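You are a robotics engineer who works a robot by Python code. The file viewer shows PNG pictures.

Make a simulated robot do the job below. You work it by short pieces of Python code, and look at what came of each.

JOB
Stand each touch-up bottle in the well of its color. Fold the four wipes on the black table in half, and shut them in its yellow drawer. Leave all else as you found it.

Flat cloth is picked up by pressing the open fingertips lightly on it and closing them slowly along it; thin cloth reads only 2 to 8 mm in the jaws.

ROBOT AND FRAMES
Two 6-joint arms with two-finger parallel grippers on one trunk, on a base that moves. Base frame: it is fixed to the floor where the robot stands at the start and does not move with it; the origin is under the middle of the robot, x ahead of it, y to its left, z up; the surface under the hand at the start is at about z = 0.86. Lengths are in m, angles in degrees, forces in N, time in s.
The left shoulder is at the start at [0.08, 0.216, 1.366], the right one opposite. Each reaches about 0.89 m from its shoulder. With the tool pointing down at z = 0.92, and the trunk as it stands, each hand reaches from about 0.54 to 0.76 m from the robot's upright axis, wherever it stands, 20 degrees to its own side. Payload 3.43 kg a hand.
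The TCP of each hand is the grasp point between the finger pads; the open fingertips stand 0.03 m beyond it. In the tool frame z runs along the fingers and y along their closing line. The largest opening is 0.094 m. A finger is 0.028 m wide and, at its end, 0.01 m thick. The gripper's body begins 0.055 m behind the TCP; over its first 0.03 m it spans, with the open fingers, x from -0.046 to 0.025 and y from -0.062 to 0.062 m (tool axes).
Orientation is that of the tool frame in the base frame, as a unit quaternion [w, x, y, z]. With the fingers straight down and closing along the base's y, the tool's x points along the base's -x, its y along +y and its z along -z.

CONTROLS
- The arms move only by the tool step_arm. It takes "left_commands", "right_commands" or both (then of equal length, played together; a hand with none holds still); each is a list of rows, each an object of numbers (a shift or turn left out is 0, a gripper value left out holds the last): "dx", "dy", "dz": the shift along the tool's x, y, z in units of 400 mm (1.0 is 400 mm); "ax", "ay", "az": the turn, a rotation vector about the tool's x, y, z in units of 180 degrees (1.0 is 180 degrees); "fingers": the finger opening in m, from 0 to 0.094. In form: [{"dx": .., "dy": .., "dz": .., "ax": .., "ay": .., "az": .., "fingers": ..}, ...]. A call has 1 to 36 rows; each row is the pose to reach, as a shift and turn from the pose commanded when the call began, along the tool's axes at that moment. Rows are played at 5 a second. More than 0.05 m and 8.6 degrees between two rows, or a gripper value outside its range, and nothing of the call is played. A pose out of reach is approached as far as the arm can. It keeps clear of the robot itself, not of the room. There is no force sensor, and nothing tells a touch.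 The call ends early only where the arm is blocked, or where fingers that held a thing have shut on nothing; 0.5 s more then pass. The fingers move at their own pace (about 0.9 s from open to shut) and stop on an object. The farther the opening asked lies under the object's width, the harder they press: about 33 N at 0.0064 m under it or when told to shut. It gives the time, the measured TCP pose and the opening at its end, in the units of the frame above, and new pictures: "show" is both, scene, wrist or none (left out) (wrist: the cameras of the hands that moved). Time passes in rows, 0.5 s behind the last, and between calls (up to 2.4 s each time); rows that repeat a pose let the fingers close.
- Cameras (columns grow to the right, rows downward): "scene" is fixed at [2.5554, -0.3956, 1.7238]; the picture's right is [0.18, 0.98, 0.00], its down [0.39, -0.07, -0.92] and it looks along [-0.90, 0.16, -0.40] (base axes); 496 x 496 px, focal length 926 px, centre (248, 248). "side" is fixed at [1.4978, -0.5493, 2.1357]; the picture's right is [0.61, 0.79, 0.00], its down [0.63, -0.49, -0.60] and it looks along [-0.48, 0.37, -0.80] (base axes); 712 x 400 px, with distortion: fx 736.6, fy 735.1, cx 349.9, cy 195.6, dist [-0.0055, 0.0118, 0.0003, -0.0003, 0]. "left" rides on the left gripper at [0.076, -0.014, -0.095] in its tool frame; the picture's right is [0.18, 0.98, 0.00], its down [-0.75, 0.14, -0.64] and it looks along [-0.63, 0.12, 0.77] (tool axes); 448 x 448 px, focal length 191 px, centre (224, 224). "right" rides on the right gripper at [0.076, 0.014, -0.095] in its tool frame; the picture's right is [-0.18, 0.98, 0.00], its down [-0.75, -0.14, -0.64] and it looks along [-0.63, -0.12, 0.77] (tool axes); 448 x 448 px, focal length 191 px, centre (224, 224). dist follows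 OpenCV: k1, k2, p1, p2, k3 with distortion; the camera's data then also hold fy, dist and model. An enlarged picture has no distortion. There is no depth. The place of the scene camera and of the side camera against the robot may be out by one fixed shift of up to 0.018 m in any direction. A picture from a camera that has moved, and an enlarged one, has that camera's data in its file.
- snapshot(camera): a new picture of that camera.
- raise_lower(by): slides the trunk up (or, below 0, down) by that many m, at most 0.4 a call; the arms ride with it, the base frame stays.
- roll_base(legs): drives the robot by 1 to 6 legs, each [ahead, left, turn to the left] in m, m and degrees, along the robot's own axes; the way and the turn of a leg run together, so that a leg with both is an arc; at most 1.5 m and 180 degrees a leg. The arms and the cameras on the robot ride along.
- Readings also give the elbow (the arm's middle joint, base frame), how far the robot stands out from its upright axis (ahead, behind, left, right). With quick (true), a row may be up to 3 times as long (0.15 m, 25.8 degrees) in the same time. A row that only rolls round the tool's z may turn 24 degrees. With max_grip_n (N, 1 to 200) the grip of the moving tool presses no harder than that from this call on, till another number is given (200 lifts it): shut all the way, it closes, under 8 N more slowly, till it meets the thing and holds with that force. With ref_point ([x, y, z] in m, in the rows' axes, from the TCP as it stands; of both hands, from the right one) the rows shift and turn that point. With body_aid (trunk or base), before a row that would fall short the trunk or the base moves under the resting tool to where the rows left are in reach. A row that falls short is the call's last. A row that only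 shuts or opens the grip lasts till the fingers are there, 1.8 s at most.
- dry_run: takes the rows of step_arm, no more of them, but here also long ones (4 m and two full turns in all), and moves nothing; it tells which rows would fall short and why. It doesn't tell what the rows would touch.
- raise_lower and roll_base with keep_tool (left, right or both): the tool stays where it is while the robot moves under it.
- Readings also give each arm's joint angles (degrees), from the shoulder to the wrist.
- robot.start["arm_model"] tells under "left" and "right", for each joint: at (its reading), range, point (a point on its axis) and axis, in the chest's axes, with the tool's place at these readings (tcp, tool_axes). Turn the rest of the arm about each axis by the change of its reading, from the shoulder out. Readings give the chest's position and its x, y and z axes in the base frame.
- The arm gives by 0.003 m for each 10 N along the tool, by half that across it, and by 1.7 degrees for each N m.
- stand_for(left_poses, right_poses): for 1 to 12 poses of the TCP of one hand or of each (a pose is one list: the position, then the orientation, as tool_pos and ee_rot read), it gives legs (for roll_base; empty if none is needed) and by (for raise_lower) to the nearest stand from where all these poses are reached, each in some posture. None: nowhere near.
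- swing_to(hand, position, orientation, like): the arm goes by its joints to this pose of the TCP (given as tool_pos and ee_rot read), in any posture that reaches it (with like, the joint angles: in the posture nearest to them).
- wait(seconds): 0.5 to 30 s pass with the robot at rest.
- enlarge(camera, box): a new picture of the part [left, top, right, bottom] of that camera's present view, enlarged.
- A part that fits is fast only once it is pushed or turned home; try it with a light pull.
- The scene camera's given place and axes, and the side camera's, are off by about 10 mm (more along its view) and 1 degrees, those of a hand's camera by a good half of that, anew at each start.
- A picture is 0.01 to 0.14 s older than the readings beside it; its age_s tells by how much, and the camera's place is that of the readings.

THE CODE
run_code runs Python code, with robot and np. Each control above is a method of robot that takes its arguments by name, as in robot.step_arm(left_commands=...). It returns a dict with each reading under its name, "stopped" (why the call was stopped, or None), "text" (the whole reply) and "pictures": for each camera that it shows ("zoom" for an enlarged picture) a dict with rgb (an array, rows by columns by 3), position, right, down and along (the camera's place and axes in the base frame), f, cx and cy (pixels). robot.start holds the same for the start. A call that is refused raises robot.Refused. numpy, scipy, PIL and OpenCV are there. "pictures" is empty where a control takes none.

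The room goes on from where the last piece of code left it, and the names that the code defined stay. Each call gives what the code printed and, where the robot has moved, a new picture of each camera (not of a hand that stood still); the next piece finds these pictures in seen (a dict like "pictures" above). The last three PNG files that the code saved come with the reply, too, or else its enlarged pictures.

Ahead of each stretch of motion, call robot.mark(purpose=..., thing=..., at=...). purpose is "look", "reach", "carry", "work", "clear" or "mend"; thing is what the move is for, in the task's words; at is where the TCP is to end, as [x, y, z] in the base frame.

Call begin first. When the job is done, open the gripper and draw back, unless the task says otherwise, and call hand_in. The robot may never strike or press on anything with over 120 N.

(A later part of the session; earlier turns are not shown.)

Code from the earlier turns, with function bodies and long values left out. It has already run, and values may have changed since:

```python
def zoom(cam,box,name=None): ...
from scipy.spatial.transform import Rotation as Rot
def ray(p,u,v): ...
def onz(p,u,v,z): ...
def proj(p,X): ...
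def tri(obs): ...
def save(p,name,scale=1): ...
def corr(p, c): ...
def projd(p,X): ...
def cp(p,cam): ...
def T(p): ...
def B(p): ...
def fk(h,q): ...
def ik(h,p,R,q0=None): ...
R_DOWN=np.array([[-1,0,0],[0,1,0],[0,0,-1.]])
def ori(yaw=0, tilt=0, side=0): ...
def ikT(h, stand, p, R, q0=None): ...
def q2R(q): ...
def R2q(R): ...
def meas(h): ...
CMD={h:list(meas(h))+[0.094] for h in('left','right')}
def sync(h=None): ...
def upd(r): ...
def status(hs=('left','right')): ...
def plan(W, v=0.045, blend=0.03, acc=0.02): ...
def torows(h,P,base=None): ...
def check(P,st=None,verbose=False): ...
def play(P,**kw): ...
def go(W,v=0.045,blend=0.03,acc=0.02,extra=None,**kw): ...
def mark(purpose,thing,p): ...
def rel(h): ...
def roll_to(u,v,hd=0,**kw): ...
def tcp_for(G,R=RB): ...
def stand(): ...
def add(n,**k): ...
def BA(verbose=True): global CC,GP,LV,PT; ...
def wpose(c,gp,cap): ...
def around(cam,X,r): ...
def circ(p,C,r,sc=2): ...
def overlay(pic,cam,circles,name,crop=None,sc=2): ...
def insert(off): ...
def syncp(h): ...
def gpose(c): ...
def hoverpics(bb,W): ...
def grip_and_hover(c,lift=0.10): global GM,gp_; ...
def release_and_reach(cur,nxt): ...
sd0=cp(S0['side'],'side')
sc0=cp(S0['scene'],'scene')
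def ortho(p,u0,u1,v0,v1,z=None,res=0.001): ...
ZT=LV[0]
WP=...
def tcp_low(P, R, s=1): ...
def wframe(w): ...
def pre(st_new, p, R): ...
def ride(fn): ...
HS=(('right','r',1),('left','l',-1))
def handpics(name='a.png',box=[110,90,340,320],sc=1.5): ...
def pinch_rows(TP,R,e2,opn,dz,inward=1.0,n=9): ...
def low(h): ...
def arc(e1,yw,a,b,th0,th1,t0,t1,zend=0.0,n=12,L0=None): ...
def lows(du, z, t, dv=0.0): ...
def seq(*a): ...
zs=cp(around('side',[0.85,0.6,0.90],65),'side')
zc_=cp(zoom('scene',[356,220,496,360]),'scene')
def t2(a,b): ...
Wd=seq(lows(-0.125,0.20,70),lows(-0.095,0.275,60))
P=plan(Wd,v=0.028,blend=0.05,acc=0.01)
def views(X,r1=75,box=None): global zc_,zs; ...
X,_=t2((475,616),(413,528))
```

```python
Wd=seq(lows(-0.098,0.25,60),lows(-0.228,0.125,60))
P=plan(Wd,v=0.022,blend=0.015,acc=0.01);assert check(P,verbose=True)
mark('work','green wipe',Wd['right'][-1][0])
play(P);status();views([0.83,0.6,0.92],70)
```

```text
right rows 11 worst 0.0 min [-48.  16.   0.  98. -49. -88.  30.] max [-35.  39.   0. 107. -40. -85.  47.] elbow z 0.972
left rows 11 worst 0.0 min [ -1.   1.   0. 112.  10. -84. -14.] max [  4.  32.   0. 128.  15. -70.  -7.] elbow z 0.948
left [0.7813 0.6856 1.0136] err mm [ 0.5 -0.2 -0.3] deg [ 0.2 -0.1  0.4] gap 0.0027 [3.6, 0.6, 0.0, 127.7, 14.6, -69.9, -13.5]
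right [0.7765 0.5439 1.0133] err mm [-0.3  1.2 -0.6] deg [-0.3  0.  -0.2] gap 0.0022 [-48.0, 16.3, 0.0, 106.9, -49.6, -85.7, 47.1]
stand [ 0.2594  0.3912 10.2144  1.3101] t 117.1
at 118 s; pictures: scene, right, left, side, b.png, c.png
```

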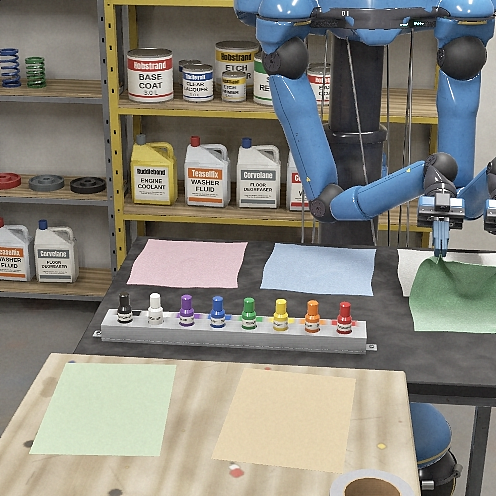

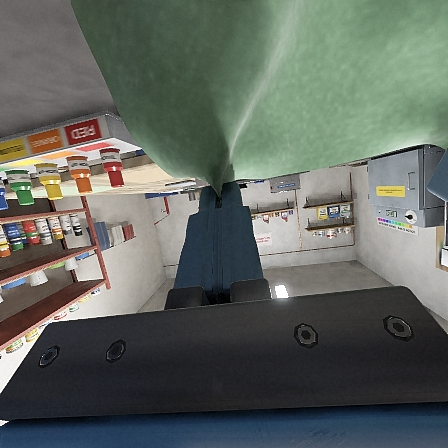

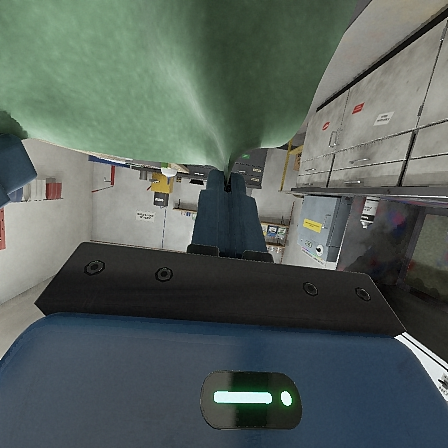

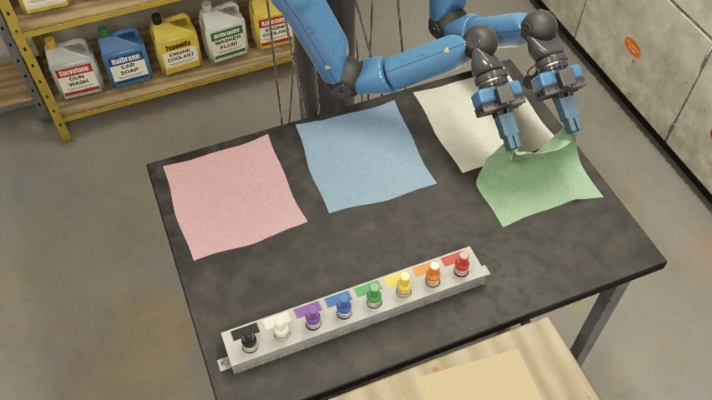

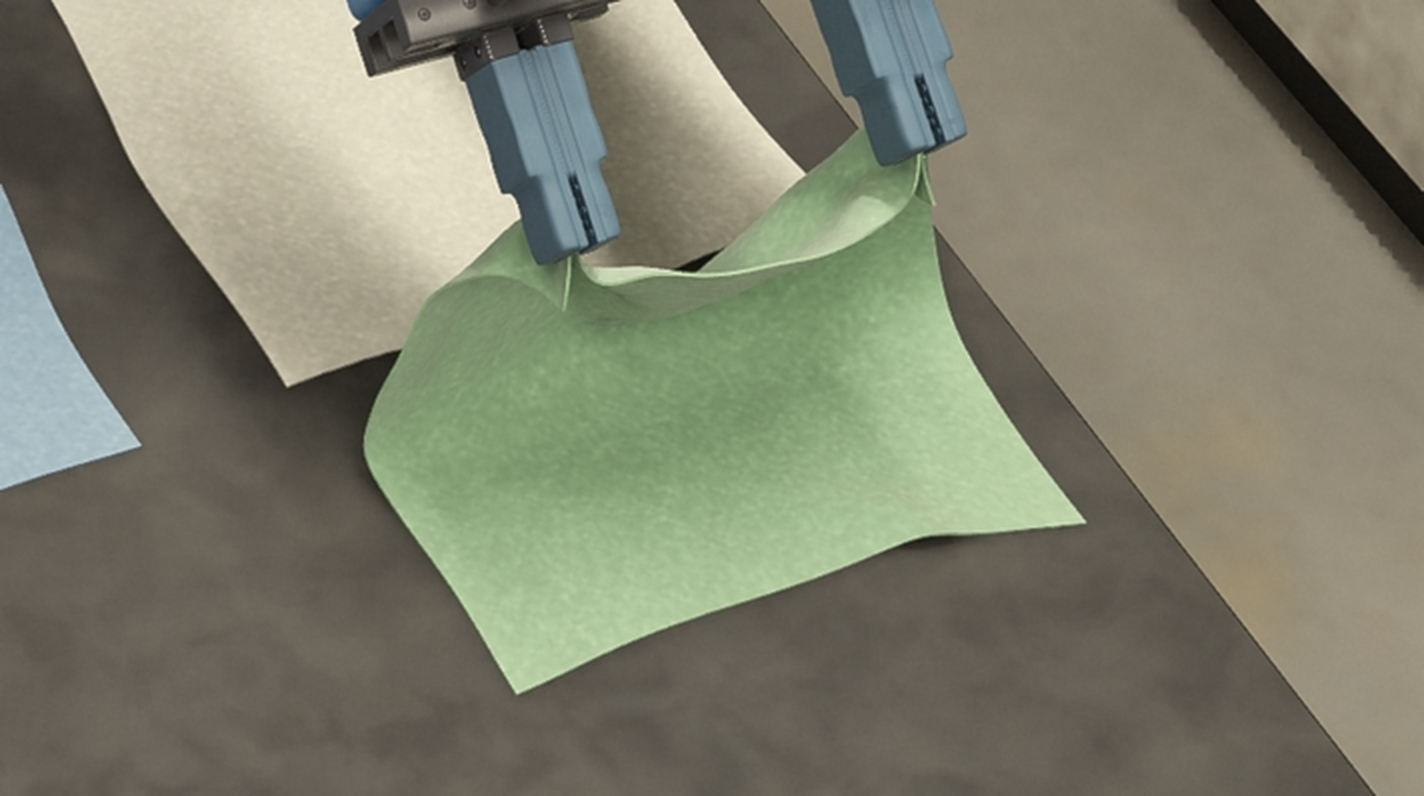

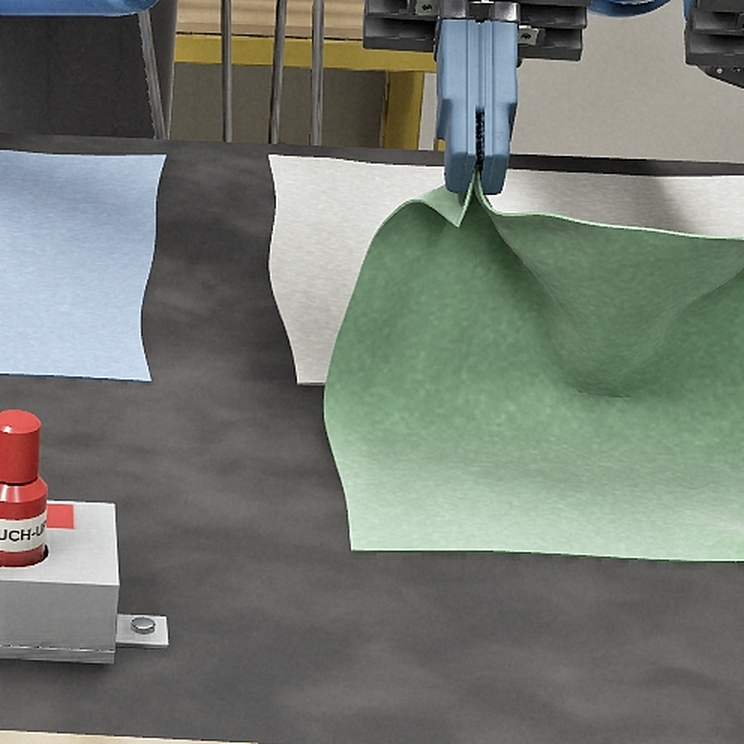

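```python
cr=T(onz(zs,517/2,694/2,ZT));cl=T(onz(zs,1086/2,522/2,ZT));print(cr,cl,np.linalg.norm(cl-cr))
def lay_top(cr,cl,t0,t1=30,zend=0.006,inset=0.010,bul=0.03):
    f2=(cl-cr)/np.linalg.norm(cl-cr);f1=np.array([f2[1],-f2[0],0]);y_=np.degrees(np.arctan2(f1[1],f1[0]))
    sep=np.linalg.norm((low('left')-low('right'))[:2]);W={}
    for h,k,sg in HS:
        s=low(h);e=(cr+cl)/2-f1*inset-f2*sg*sep/2;e[2]=cr[2]+zend;W[h]=[]
        for t in np.linspace(0,1,7)[1:]:
            R=ori(y_,t0+(t1-t0)*t);d=e-s;nrm=f1*(-d[2])+np.array([0,0,d@f1]);nrm/=np.linalg.norm(nrm)
            W[h].append((tcp_low(s+d*t+nrm*bul*4*t*(1-t),R),R,0.0))
    return W,f1,f2,y_
Wd,f1,f2,y_=lay_top(cr,cl,60,bul=0.015);print(y_,[w[0] for w in Wd['right']])
mark('work','green wipe',Wd['right'][-1][0])
go(Wd,v=0.02,blend=0.015,acc=0.01);status();views([0.83,0.6,0.89],60);handpics(box=[40,0,400,360])
```

```text
[0.8899 0.494  0.8618] [0.9006 0.7365 0.8618] 0.24273768533168258
-2.5187145993421867 [array([0.8003, 0.5426, 1.0005]), array([0.8213, 0.5427, 0.9849]), array([0.8397, 0.543 , 0.9672]), array([0.8556, 0.5433, 0.9472]), array([0.8687, 0.5437, 0.9251]), array([0.8792, 0.5443, 0.9007])]
left [0.8856 0.6878 0.9003] err mm [ 0.   0.5 -0.4] deg [ 0.  -0.3  0.1] gap 0.0027 [-1.5, 23.8, 0.0, 88.1, 5.5, -82.1, -10.5]
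right [0.8798 0.5466 0.904 ] err mm [0.5 2.3 3.3] deg [ 0.2 -0.5  0.1] gap 0.0022 [-31.6, 31.7, 0.0, 75.6, -20.7, -84.7, 42.1]
stand [ 0.2589  0.3914 10.2149  1.3101] t 120.6
at 121 s; pictures: scene, right, left, side, b.png, c.png, a.png
```

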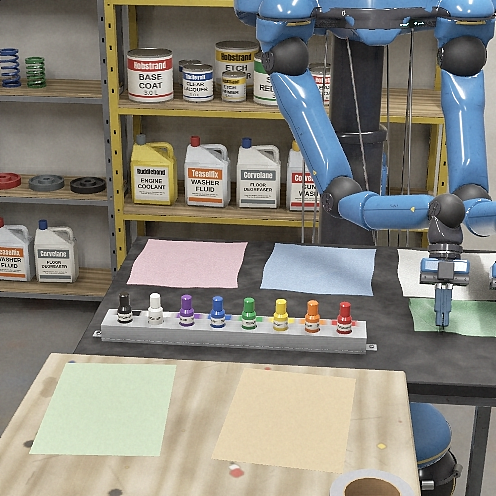

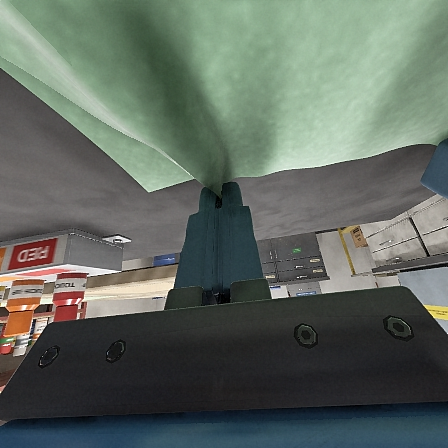

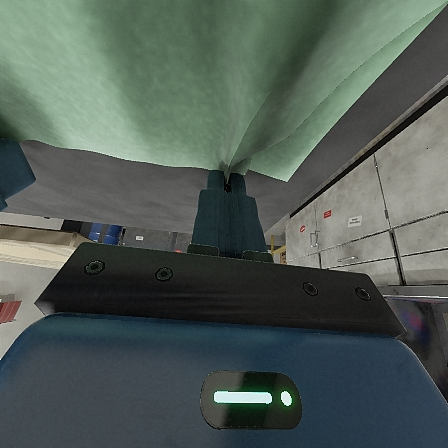

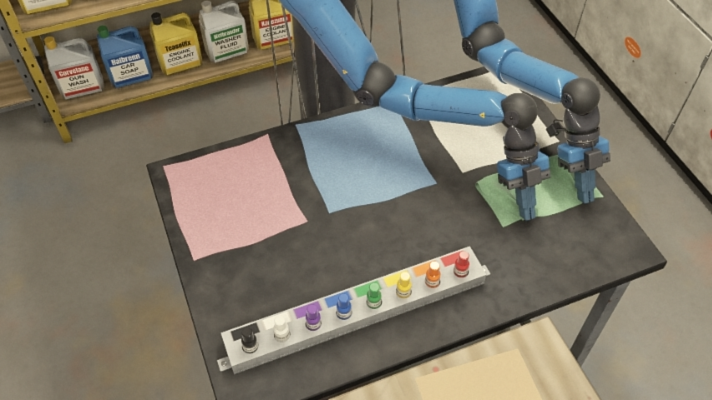

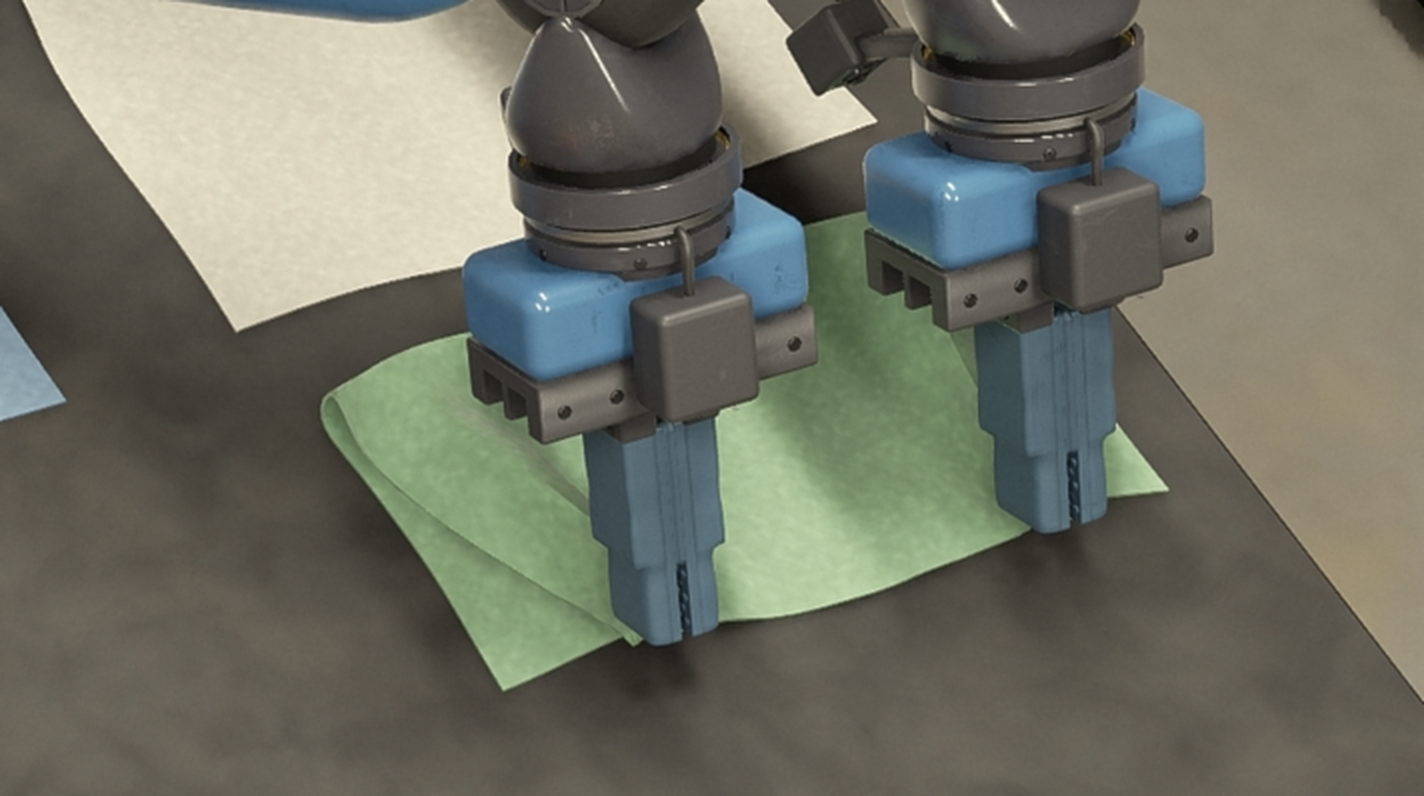

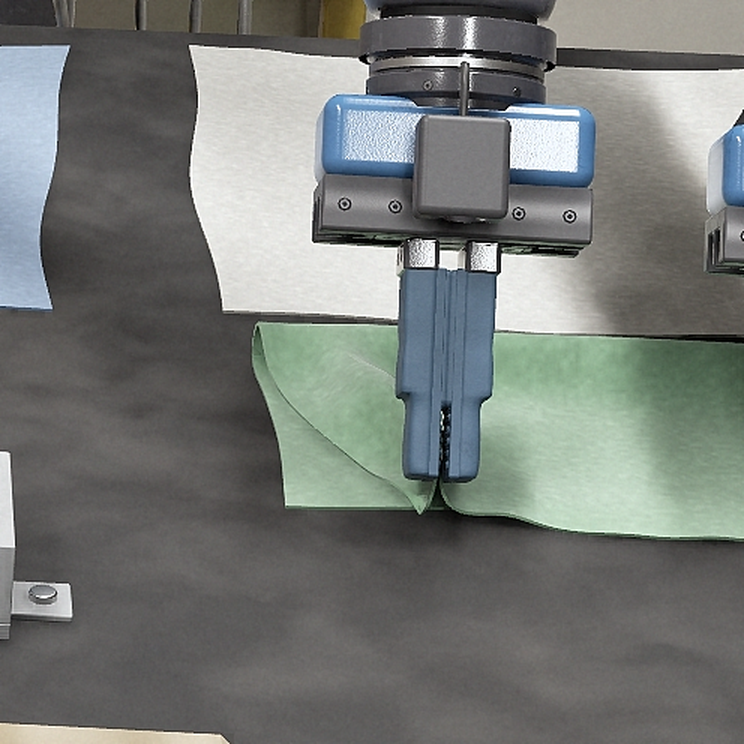

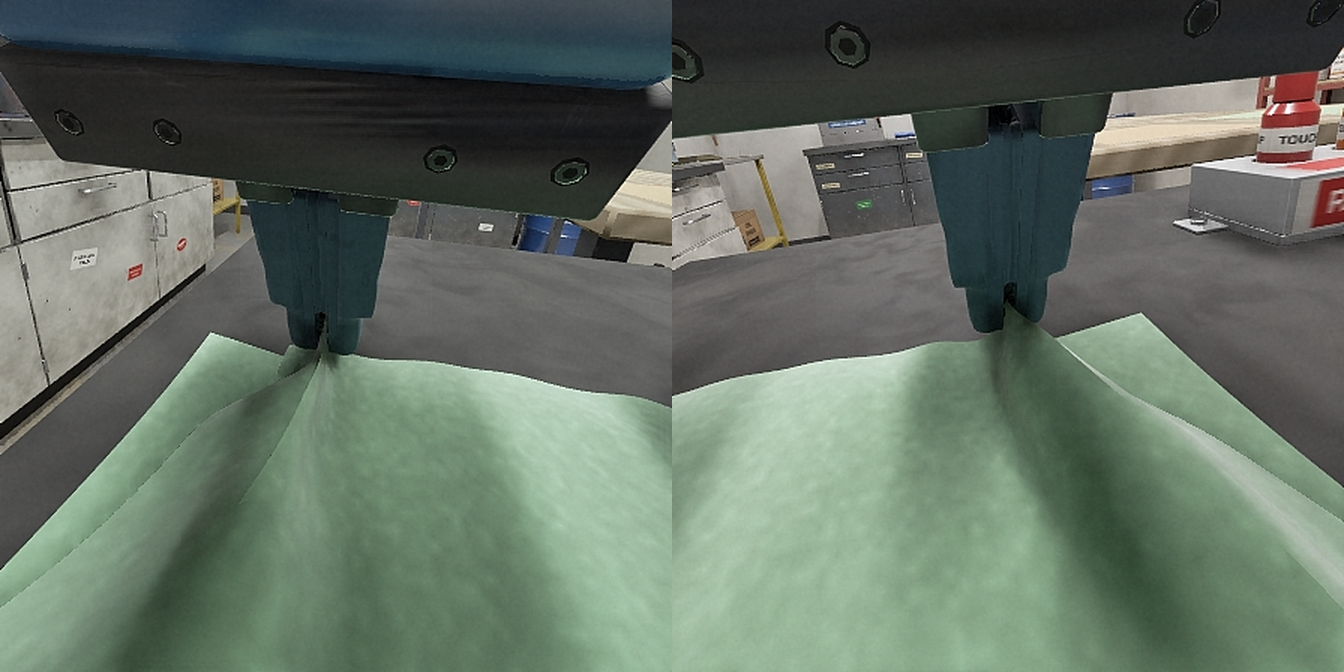

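```python
def unpinch(f2,opn=0.046,dz=0.002,n=6,out=0.02):
    P={}
    for h,k,sg in HS:
        p,R,_=CMD[h]
        P[h]=[(p-f2*sg*out*min(1,i/n)-[0,0,dz*min(1,i/3)],R,float(opn*min(1,(i+1)/n))) for i in range(n+1)]
    return P
mark('clear','green wipe',CMD['right'][0]-f2*0.02)
play(unpinch(f2));status();views([0.83,0.6,0.89],60);handpics(box=[40,0,400,360])
```

```text
left [0.8874 0.7067 0.8984] err mm [ 1.  -0.6 -0.3] deg [ 0.  -0.1  0. ] gap 0.0464 [0.7, 24.5, 0.0, 86.6, 6.7, -81.7, -12.7]
right [0.8784 0.5249 0.8984] err mm [ 0.   0.6 -0.3] deg [-0.2  0.   0.1] gap 0.0459 [-29.9, 29.3, 0.0, 78.9, -20.0, -85.6, 40.0]
stand [ 0.2594  0.3911 10.2149  1.3101] t 122.9
at 123 s; pictures: scene, right, left, side, b.png, c.png, a.png
```

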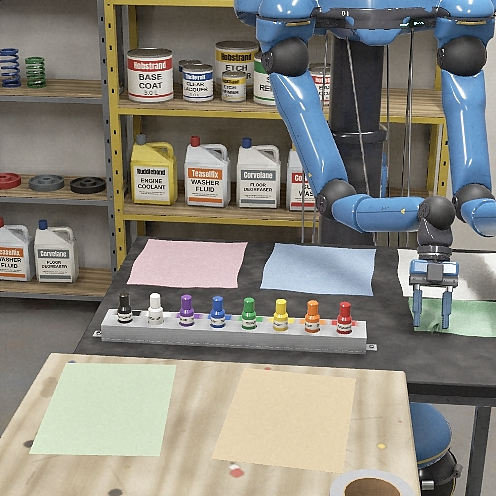

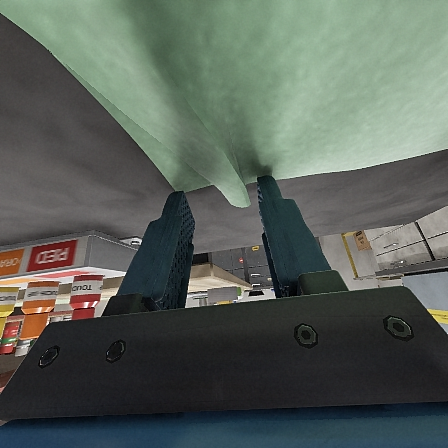

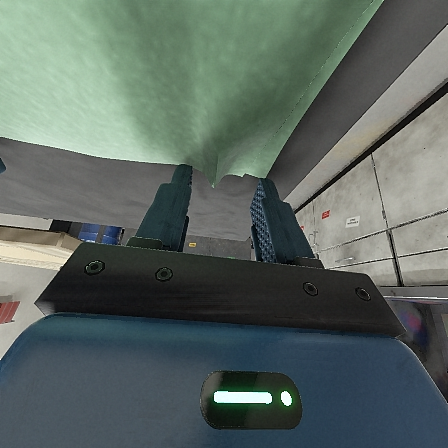

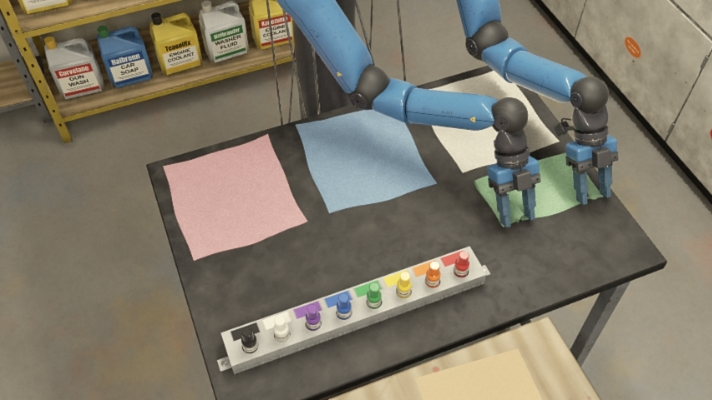

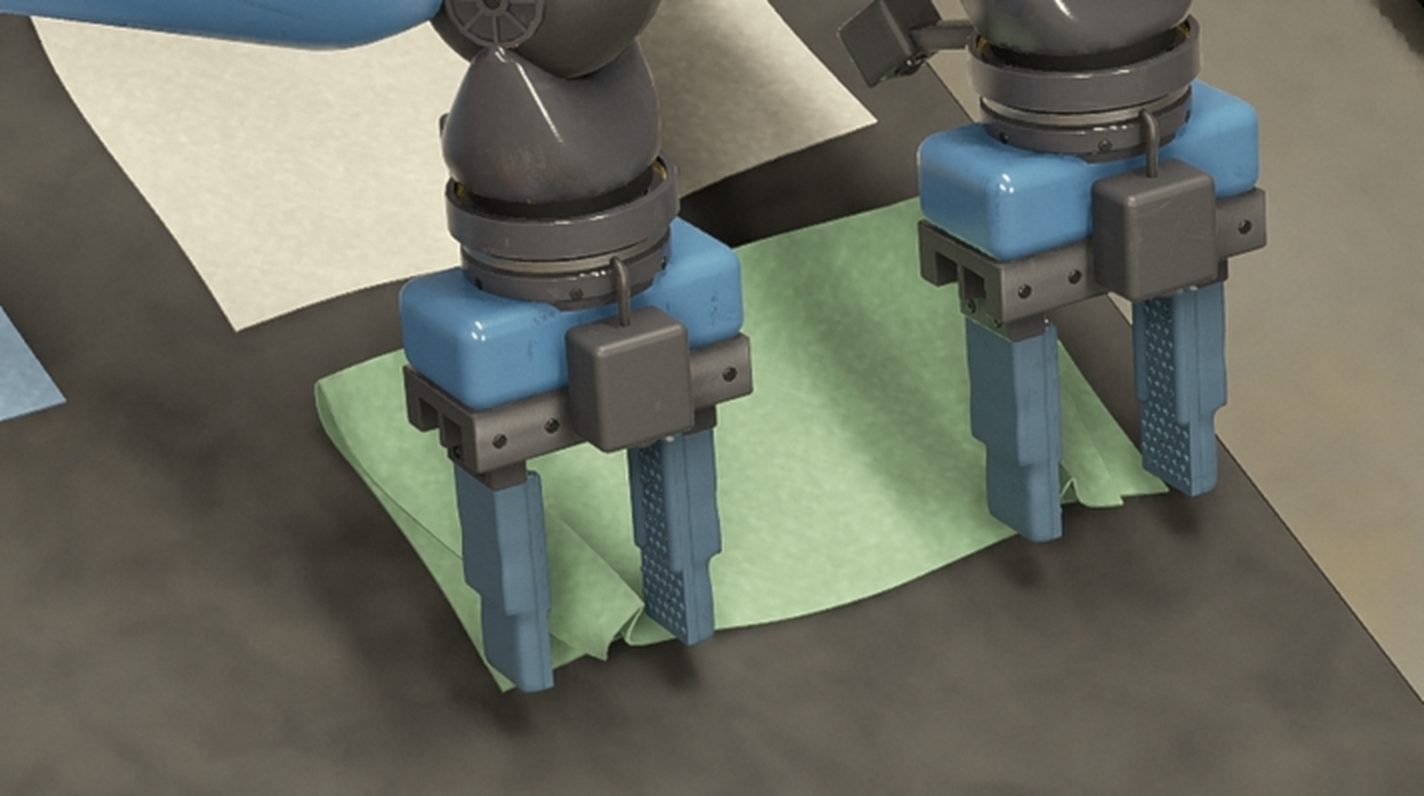

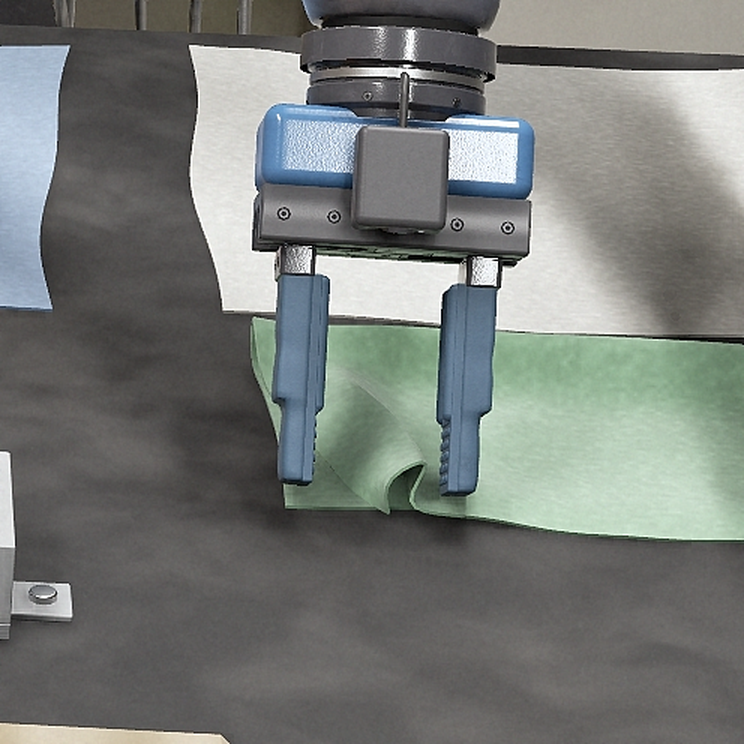

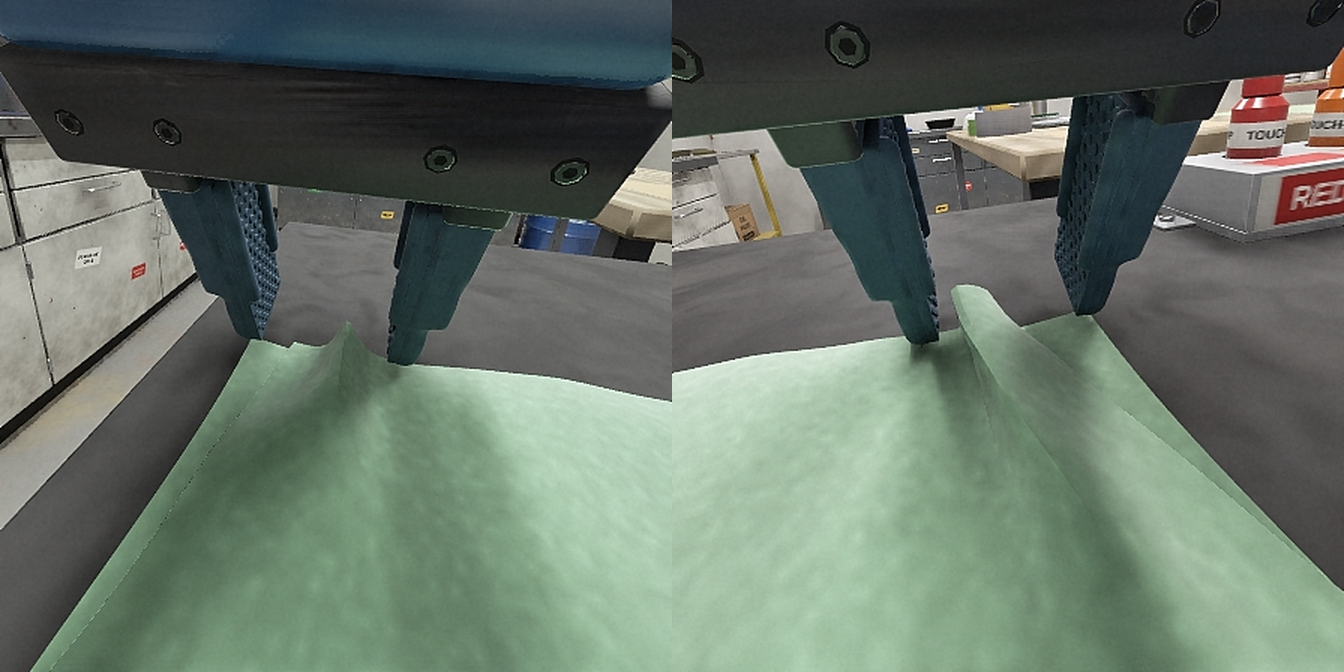

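```python
def hem(h,yaw,t):
    return Rot.from_euler('z',yaw,degrees=True).as_matrix()@Rot.from_euler('y',-t,degrees=True).as_matrix()@Rot.from_euler('z',90 if h=='right' else -90,degrees=True).as_matrix()@R_DOWN
def tip2tcp(P,R): return np.array(P,float)-R[:,2]*0.03
HO=0.04
def fold_geom(w,inset=0.028):
    c,e1,e2,L,yw=wframe(w);G={}
    for h,k,sg in HS:
        F=c['f'+k]+e2*sg*inset;N=c['n'+k]+e2*sg*inset
        G[h]=dict(pin=F-e1*(0.008+HO/2),held=F-e1*(0.008+HO-0.002),end=N+e1*(0.008+HO-0.002))
    return G,e1,e2,L,yw
def fold_path(G,e1,yw,zend=0.025,tend=50,b=0.078,n=12):
    W={}
    for h in G:
        W[h]=[];s,e=G[h]['held'],G[h]['end']
        for th in np.linspace(0,np.pi,n+1)[1:]:
            t=(1-np.cos(th))/2;R=hem(h,yw,tend*th/np.pi)
            W[h].append((tip2tcp(s+(e-s)*t+[0,0,b*np.sin(th)+zend*th/np.pi],R),R,0.0))
    return W
G,e1,e2,L,yw=fold_geom('white');print(G,yw)
for st in [(0.02,0.61,0,1.31),(0.04,0.61,0,1.31),(0.04,0.61,0,1.3655),(0.06,0.61,0,1.3655)]:
    print(st)
    Wf=fold_path(G,e1,yw)
    P={h:[(tip2tcp(G[h]['pin']+[0,0,0.09],hem(h,yw,15)),hem(h,yw,15),0),(tip2tcp(G[h]['pin'],hem(h,yw,0)),hem(h,yw,0),0)]+Wf[h]+[(Wf[h][-1][0]+[-0.045,0,0.04],Wf[h][-1][1],0)] for h in G}
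    check(P,st,True)
```

```text
{'right': {'pin': array([0.6963, 0.5113, 0.8618]), 'held': array([0.6783, 0.5114, 0.8618]), 'end': array([0.4988, 0.5126, 0.8618])}, 'left': {'pin': array([0.6967, 0.7053, 0.8618]), 'held': array([0.6787, 0.7054, 0.8618]), 'end': array([0.4977, 0.7076, 0.8618])}} -0.5261172557446363
(0.02, 0.61, 0, 1.31)
right rows 15 worst 0.0 min [ -35.  -19.    0.   52.  -27. -110.  -78.] max [-11.  46.   0. 138.  -0. -68. -59.] elbow z 0.946
left rows 15 worst 0.0 min [ -34.  -20.    0.   51.  -26. -110.  -79.] max [-11.  47.   0. 139.   0. -67. -60.] elbow z 0.946
(0.04, 0.61, 0, 1.31)
right rows 15 worst 0.0 min [ -38.  -22.    0.   60.  -29. -111.  -78.] max [-11.  42.   0. 140.  -0. -69. -56.] elbow z 0.946
left rows 15 worst 0.0 min [ -37.  -23.    0.   60.  -28. -111.  -79.] max [-12.  42.   0. 141.   0. -68. -57.] elbow z 0.946
(0.04, 0.61, 0, 1.3655)
right rows 15 worst 0.0 min [ -38.  -25.    0.   50.  -31. -103.  -78.] max [-11.  42.   0. 132.  -0. -59. -50.] elbow z 1.001
left rows 15 worst 0.0 min [ -37.  -26.    0.   50.  -30. -103.  -79.] max [-12.  42.   0. 132.   0. -58. -51.] elbow z 1.002
(0.06, 0.61, 0, 1.3655)
right rows 15 worst 0.0 min [ -42.  -28.    0.   59.  -34. -104.  -78.] max [-12.  37.   0. 133.  -0. -60. -46.] elbow z 1.002
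left rows 15 worst 0.0 min [ -41.  -28.    0.   58.  -33. -104.  -78.] max [-12.  38.   0. 134.   0. -59. -47.] elbow z 1.002
at 123 s; pictures: none, as the robot has not moved
```

```python
def to_hover(stn,targets,first,f,name):
    # targets: hand -> (p,R) at the new stand; first: hand -> list of clearing waypoints
    Wd={h:list(first[h])+[(*pre(stn,*targets[h]),f)] for h in targets}
    P=plan(Wd,v=[0.03]*len(first['right'])+[0.045],blend=0.025);assert check(P,verbose=True)
    print({h:Wd[h][-1][0] for h in Wd})
    play(P)
    mark('reach',name,targets['right'][0])
    ride(lambda:roll_to(*stn[:3]));status()
stn=(0.02,0.61,0,stand()[3])
tg={h:(tip2tcp(G[h]['pin']+[-0.01,0,0.085],hem(h,yw,12)),hem(h,yw,12)) for h in G}
mark('clear','green wipe',CMD['right'][0]+[0,0,0.08])
to_hover(stn,tg,{h:[(CMD[h][0]+[0,0,0.05],None,None)] for h in G},HO,'white wipe')
def top(u0,u1,v0,v1,name='a.png',z=None,res=0.0005):
    cs=np.array([projd(sd0,B([u,v,ZT if z is None else z])) for u in(u0,u1) for v in(v0,v1)])
    lo=np.clip(cs.min(0),0,[712,400]);hi=np.clip(cs.max(0),0,[712,400])
    p=cp(zoom('side',[int(lo[0]),int(lo[1]),int(hi[0]),int(hi[1])]),'side');ortho(p,u0,u1,v0,v1,z,res).save(name)
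top(0.42,0.95,0.44,0.79)
```

```text
right rows 17 worst 0.0 min [ -30.   30.    0.   81.  -20. -108.  -78.] max [-12.  39.   0.  88.  -3. -87.  39.] elbow z 1.014
left rows 17 worst 0.0 min [ -13.   25.    0.   81.   -3. -108.  -79.] max [  1.  39.   0.  91.   7. -84. -12.] elbow z 0.998
{'right': array([0.9265, 0.411 , 0.9761]), 'left': array([0.8925, 0.602 , 0.9761])}
left [0.6784 0.7073 0.9751] err mm [ 0.2  0.3 -1. ] deg [0.2 0.1 0.5] gap 0.0405 [-12.6, 39.2, 0.0, 80.3, -2.9, -107.9, -78.6]
right [0.678  0.5141 0.9754] err mm [-0.4  1.1 -0.7] deg [0. 0. 0.] gap 0.04 [-12.4, 38.8, 0.0, 81.0, -2.8, -108.1, -78.2]
stand [0.0181 0.6093 0.2078 1.3101] t 130.0
at 130 s; pictures: scene, right, left, side, a.png
```

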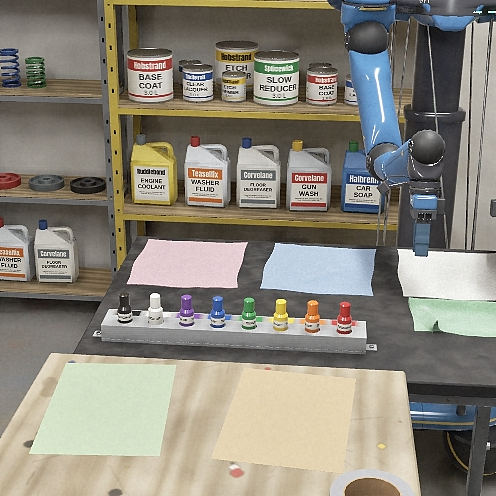

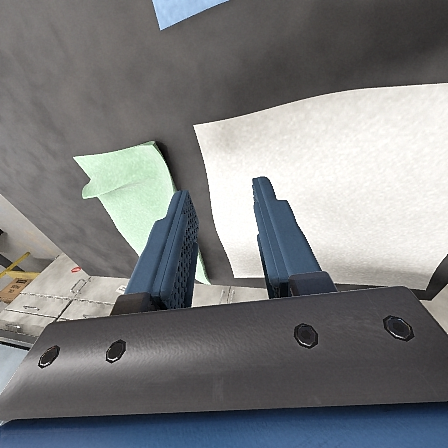

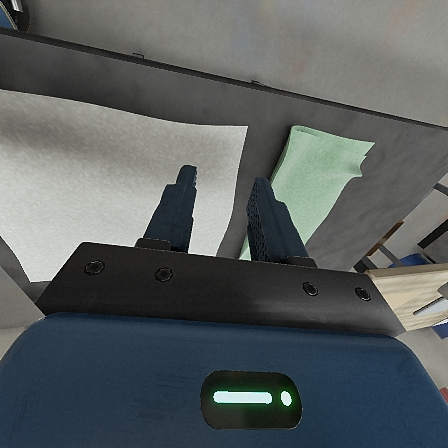

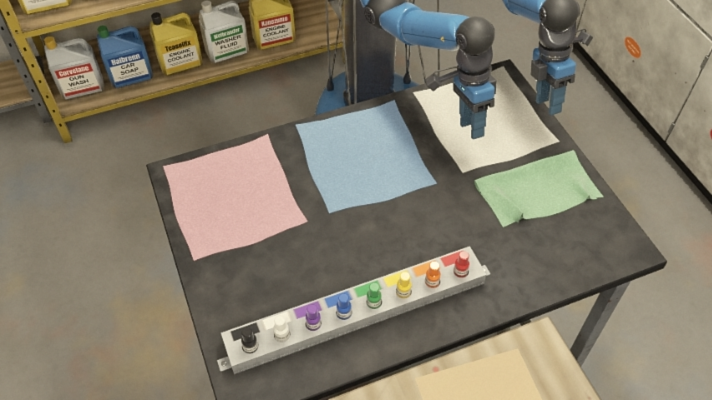

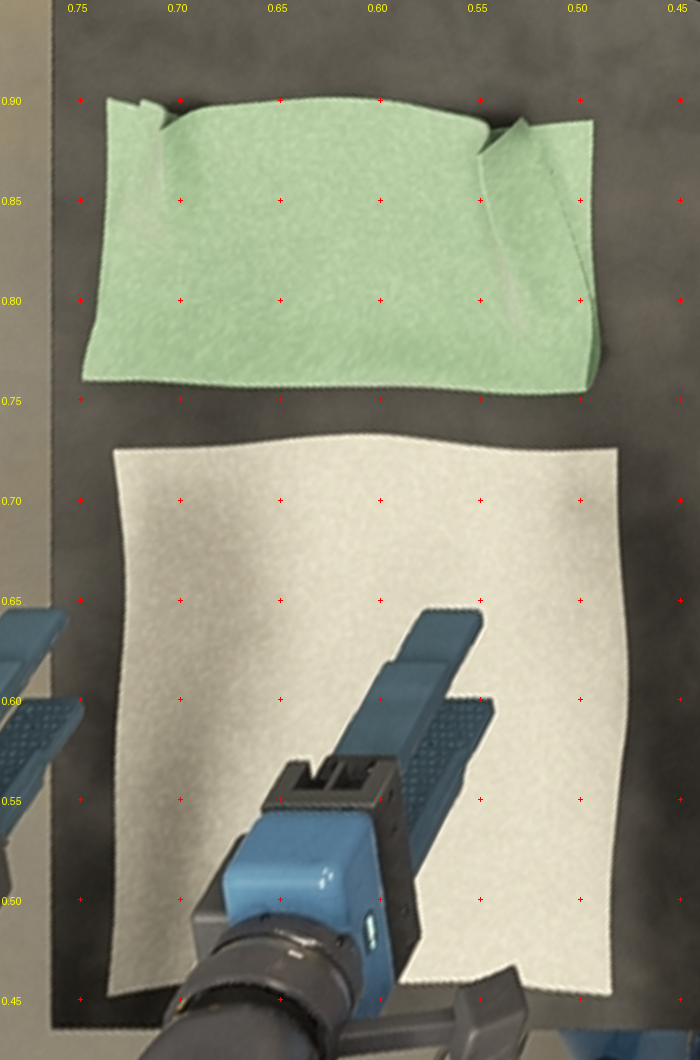

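```python
def hem_pinch(PINS,d,yw,opn,name,press=0.0025,zc=0.0,n=8,shift=None):
    # PINS: centres between the open fingertips; the hand moves along d while shutting, so one finger stays put
    for h in PINS: syncp(h)
    RR={h:hem(h,yw,0) for h in PINS};TP={h:tip2tcp(np.r_[PINS[h][:2],ZT+zc-press],RR[h]) for h in PINS}
    mark('reach',name,TP['right'])
    go({h:[(TP[h]+[0,0,0.022],RR[h],opn),(TP[h],RR[h])] for h in PINS},v=[0.03,0.009],blend=0.012);status()
    fs=list(np.linspace(opn,0,n+1)[1:])+[0,0];sh=(opn-0.004)/2 if shift is None else shift
    mark('work',name,TP['right']+d*sh)
    play({h:[(TP[h]+d*sh*min(1,i/n),RR[h],float(f)) for i,f in enumerate(fs)] for h in PINS});status()
hem_pinch({h:G[h]['pin'] for h in G},-e1,yw,HO,'white wipe')
handpics(box=[80,40,380,340]);views([0.66,0.6,0.89],55)
```

```text
left [0.6946 0.7071 0.8916] err mm [-2.1  1.9  2.3] deg [0.2 0.  0.6] gap 0.0405 [-11.6, 47.5, 0.0, 49.8, -0.2, -97.4, -78.6]
right [0.6945 0.5124 0.892 ] err mm [-1.8  1.2  2.7] deg [-0.2 -0.3  0.2] gap 0.0402 [-10.9, 46.8, 0.0, 51.3, -0.3, -97.9, -78.6]
stand [0.0154 0.6108 0.2189 1.3103] t 131.7
left [0.6778 0.707  0.8914] err mm [-0.9  1.6  2.1] deg [ 0.2 -0.1  0.7] gap 0.0 [-11.9, 43.3, 0.0, 57.8, -0.2, -101.0, -78.2]
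right [0.6785 0.5126 0.8919] err mm [0.2 1.2 2.6] deg [-0.1 -0.3  0.2] gap 0.0016 [-11.2, 42.9, 0.0, 58.7, -0.2, -101.3, -78.3]
stand [0.0163 0.6108 0.2189 1.3101] t 134.3
at 134 s; pictures: scene, right, left, side, a.png, b.png, c.png
```

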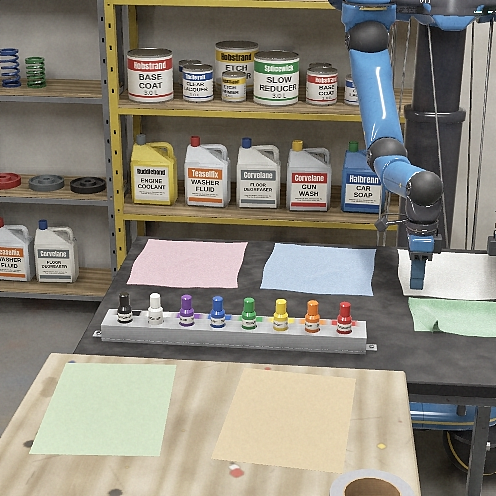

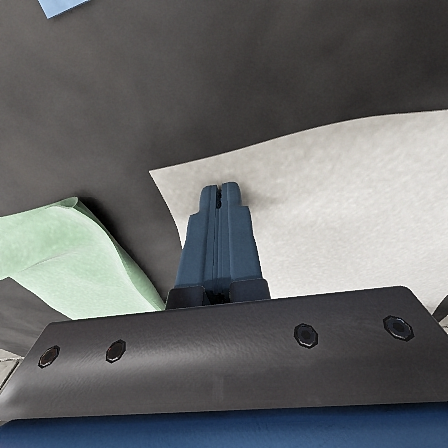

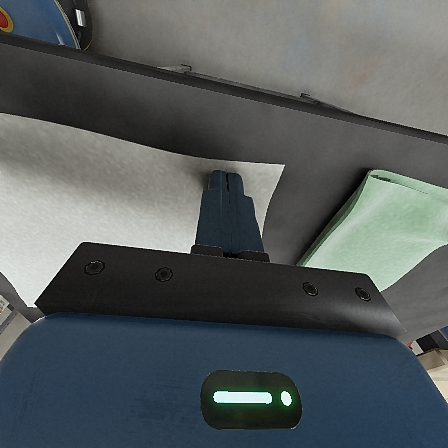

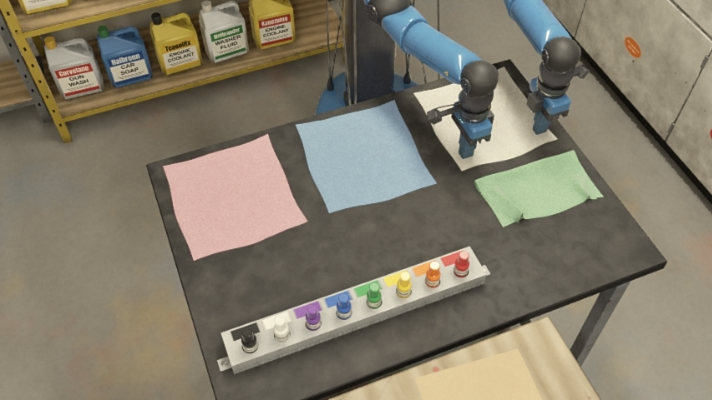

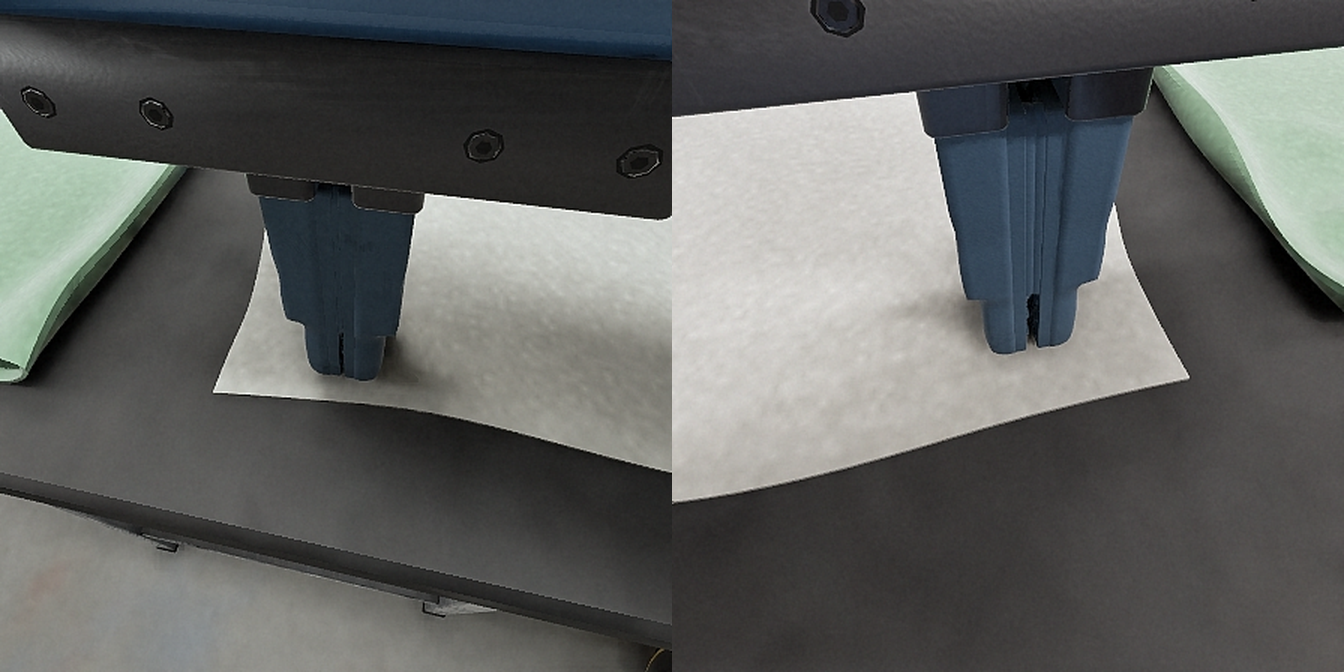

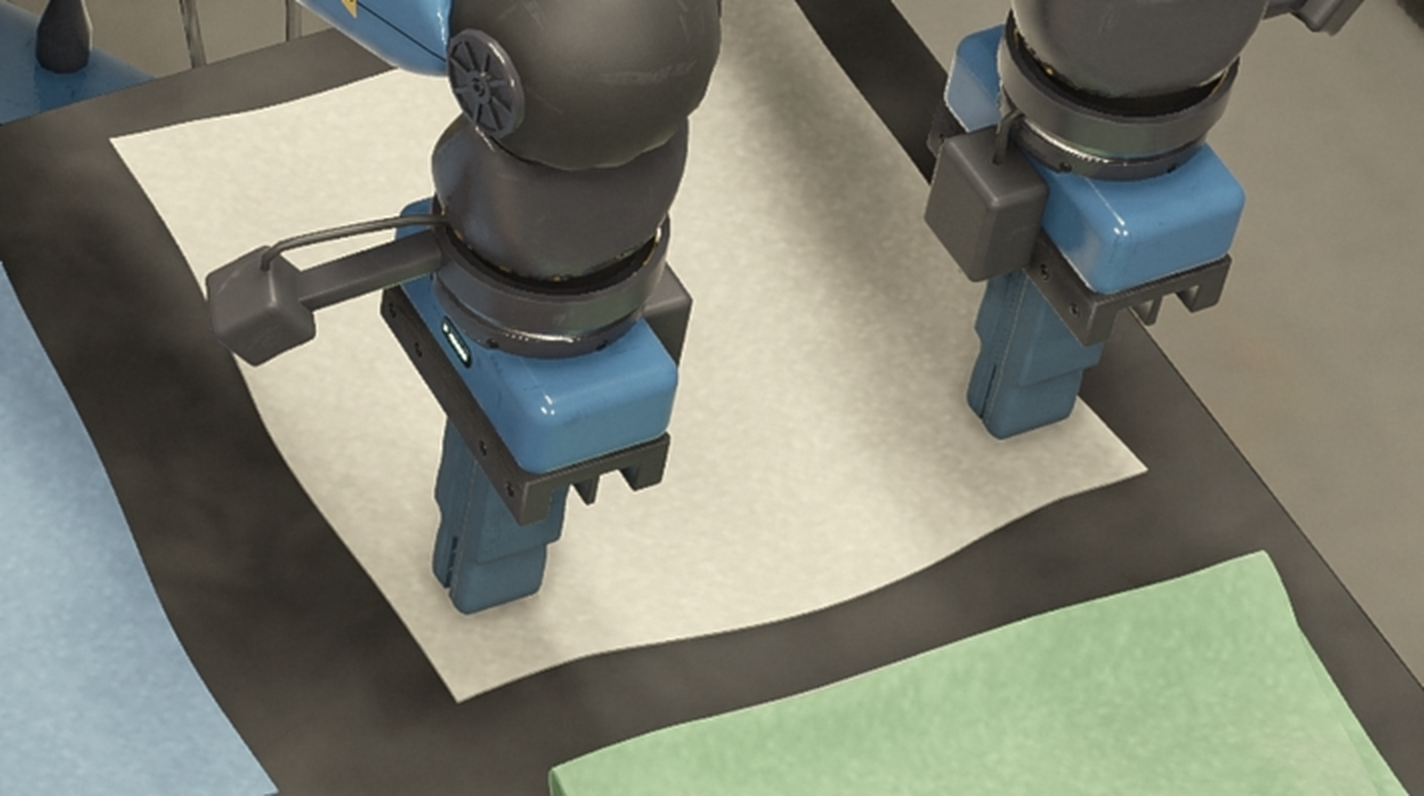

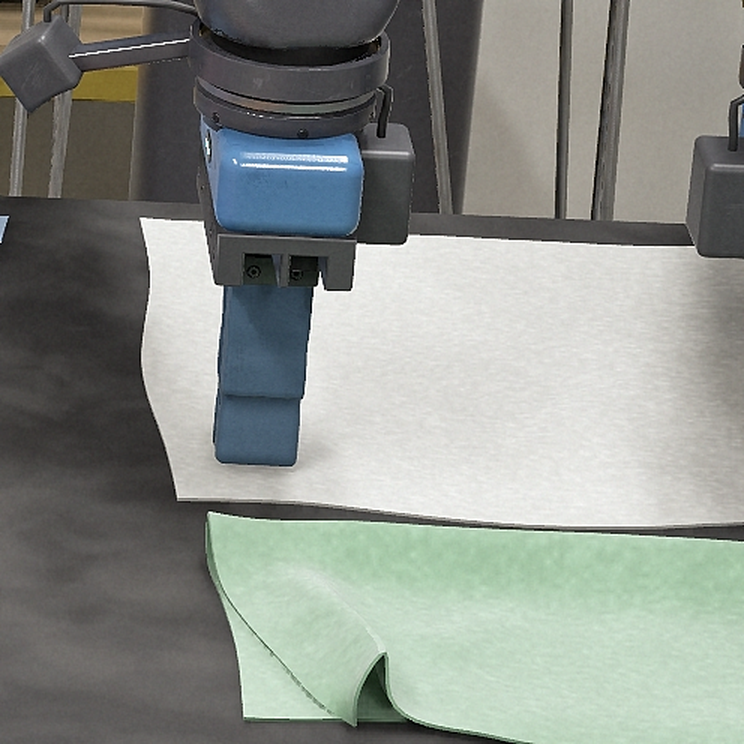

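```python
fr=T(onz(zs,459/2,701/2,ZT));fl=T(onz(zs,1147/2,469/2,ZT));nr=T(onz(zs,110/2,139/2,ZT));print(fr,fl,nr)
nl=nr+(fl-fr)+[-0.001,0.001,0]
WP['white']=dict(nr=tuple(nr[:2]),nl=tuple(nl[:2]),fr=tuple(fr[:2]),fl=tuple(fl[:2]))
HO=0.068;EI=0.005
def fold_geom(w,inset=0.024):
    c,e1,e2,L,yw=wframe(w);G={}
    for h,k,sg in HS:
        F=c['f'+k]+e2*sg*inset;N=c['n'+k]+e2*sg*inset
        G[h]=dict(pin=F-e1*(EI+HO/2),held=F-e1*(EI+HO-0.002),end=N+e1*(EI+HO-0.002))
    return G,e1,e2,L,yw
G,e1,e2,L,yw=fold_geom('white');print(G,yw)
RR={h:hem(h,yw,0) for h in G};TP={h:tip2tcp(G[h]['pin']-[0,0,0.003],RR[h]) for h in G}
mark('mend','white wipe',TP['right'])
P={}
for h in G:
    p=CMD[h][0];q=TP[h]-((meas(h)[0]-p)*[0,1,0])
    P[h]=[(p+[0,0,0.008],RR[h],0.0),(p*.5+q*.5+[0,0,0.010],RR[h],HO),(q+[0,0,0.010],RR[h],HO),(q+[0,0,0.009],RR[h],HO),(q+[0,0,0.008],RR[h],HO),(q+[0,0,0.005],RR[h],HO),(q,RR[h],HO)]
play(P);status();handpics(box=[80,40,380,340])
```

```text
[0.7198 0.4831 0.8618] [0.7164 0.7327 0.8618] [0.4553 0.4854 0.8618]
{'right': {'pin': array([0.681 , 0.5075, 0.8618]), 'held': array([0.649 , 0.5079, 0.8618]), 'end': array([0.5265, 0.5087, 0.8618])}, 'left': {'pin': array([0.6771, 0.7091, 0.8618]), 'held': array([0.6451, 0.7094, 0.8618]), 'end': array([0.5216, 0.7112, 0.8618])}} -0.6035748523199882
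left [0.6754 0.7088 0.8914] err mm [-1.8  1.3  2.6] deg [ 0.2 -0.1  0.3] gap 0.0678 [-11.8, 42.9, 0.0, 58.5, -0.2, -101.3, -78.8]
right [0.6796 0.5076 0.892 ] err mm [-1.4  1.3  3.2] deg [-0.2 -0.1 -0.1] gap 0.0678 [-10.8, 43.2, 0.0, 57.9, -0.2, -101.2, -78.3]
stand [0.0153 0.6107 0.2134 1.3101] t 137.1
at 137 s; pictures: scene, right, left, side, a.png
```

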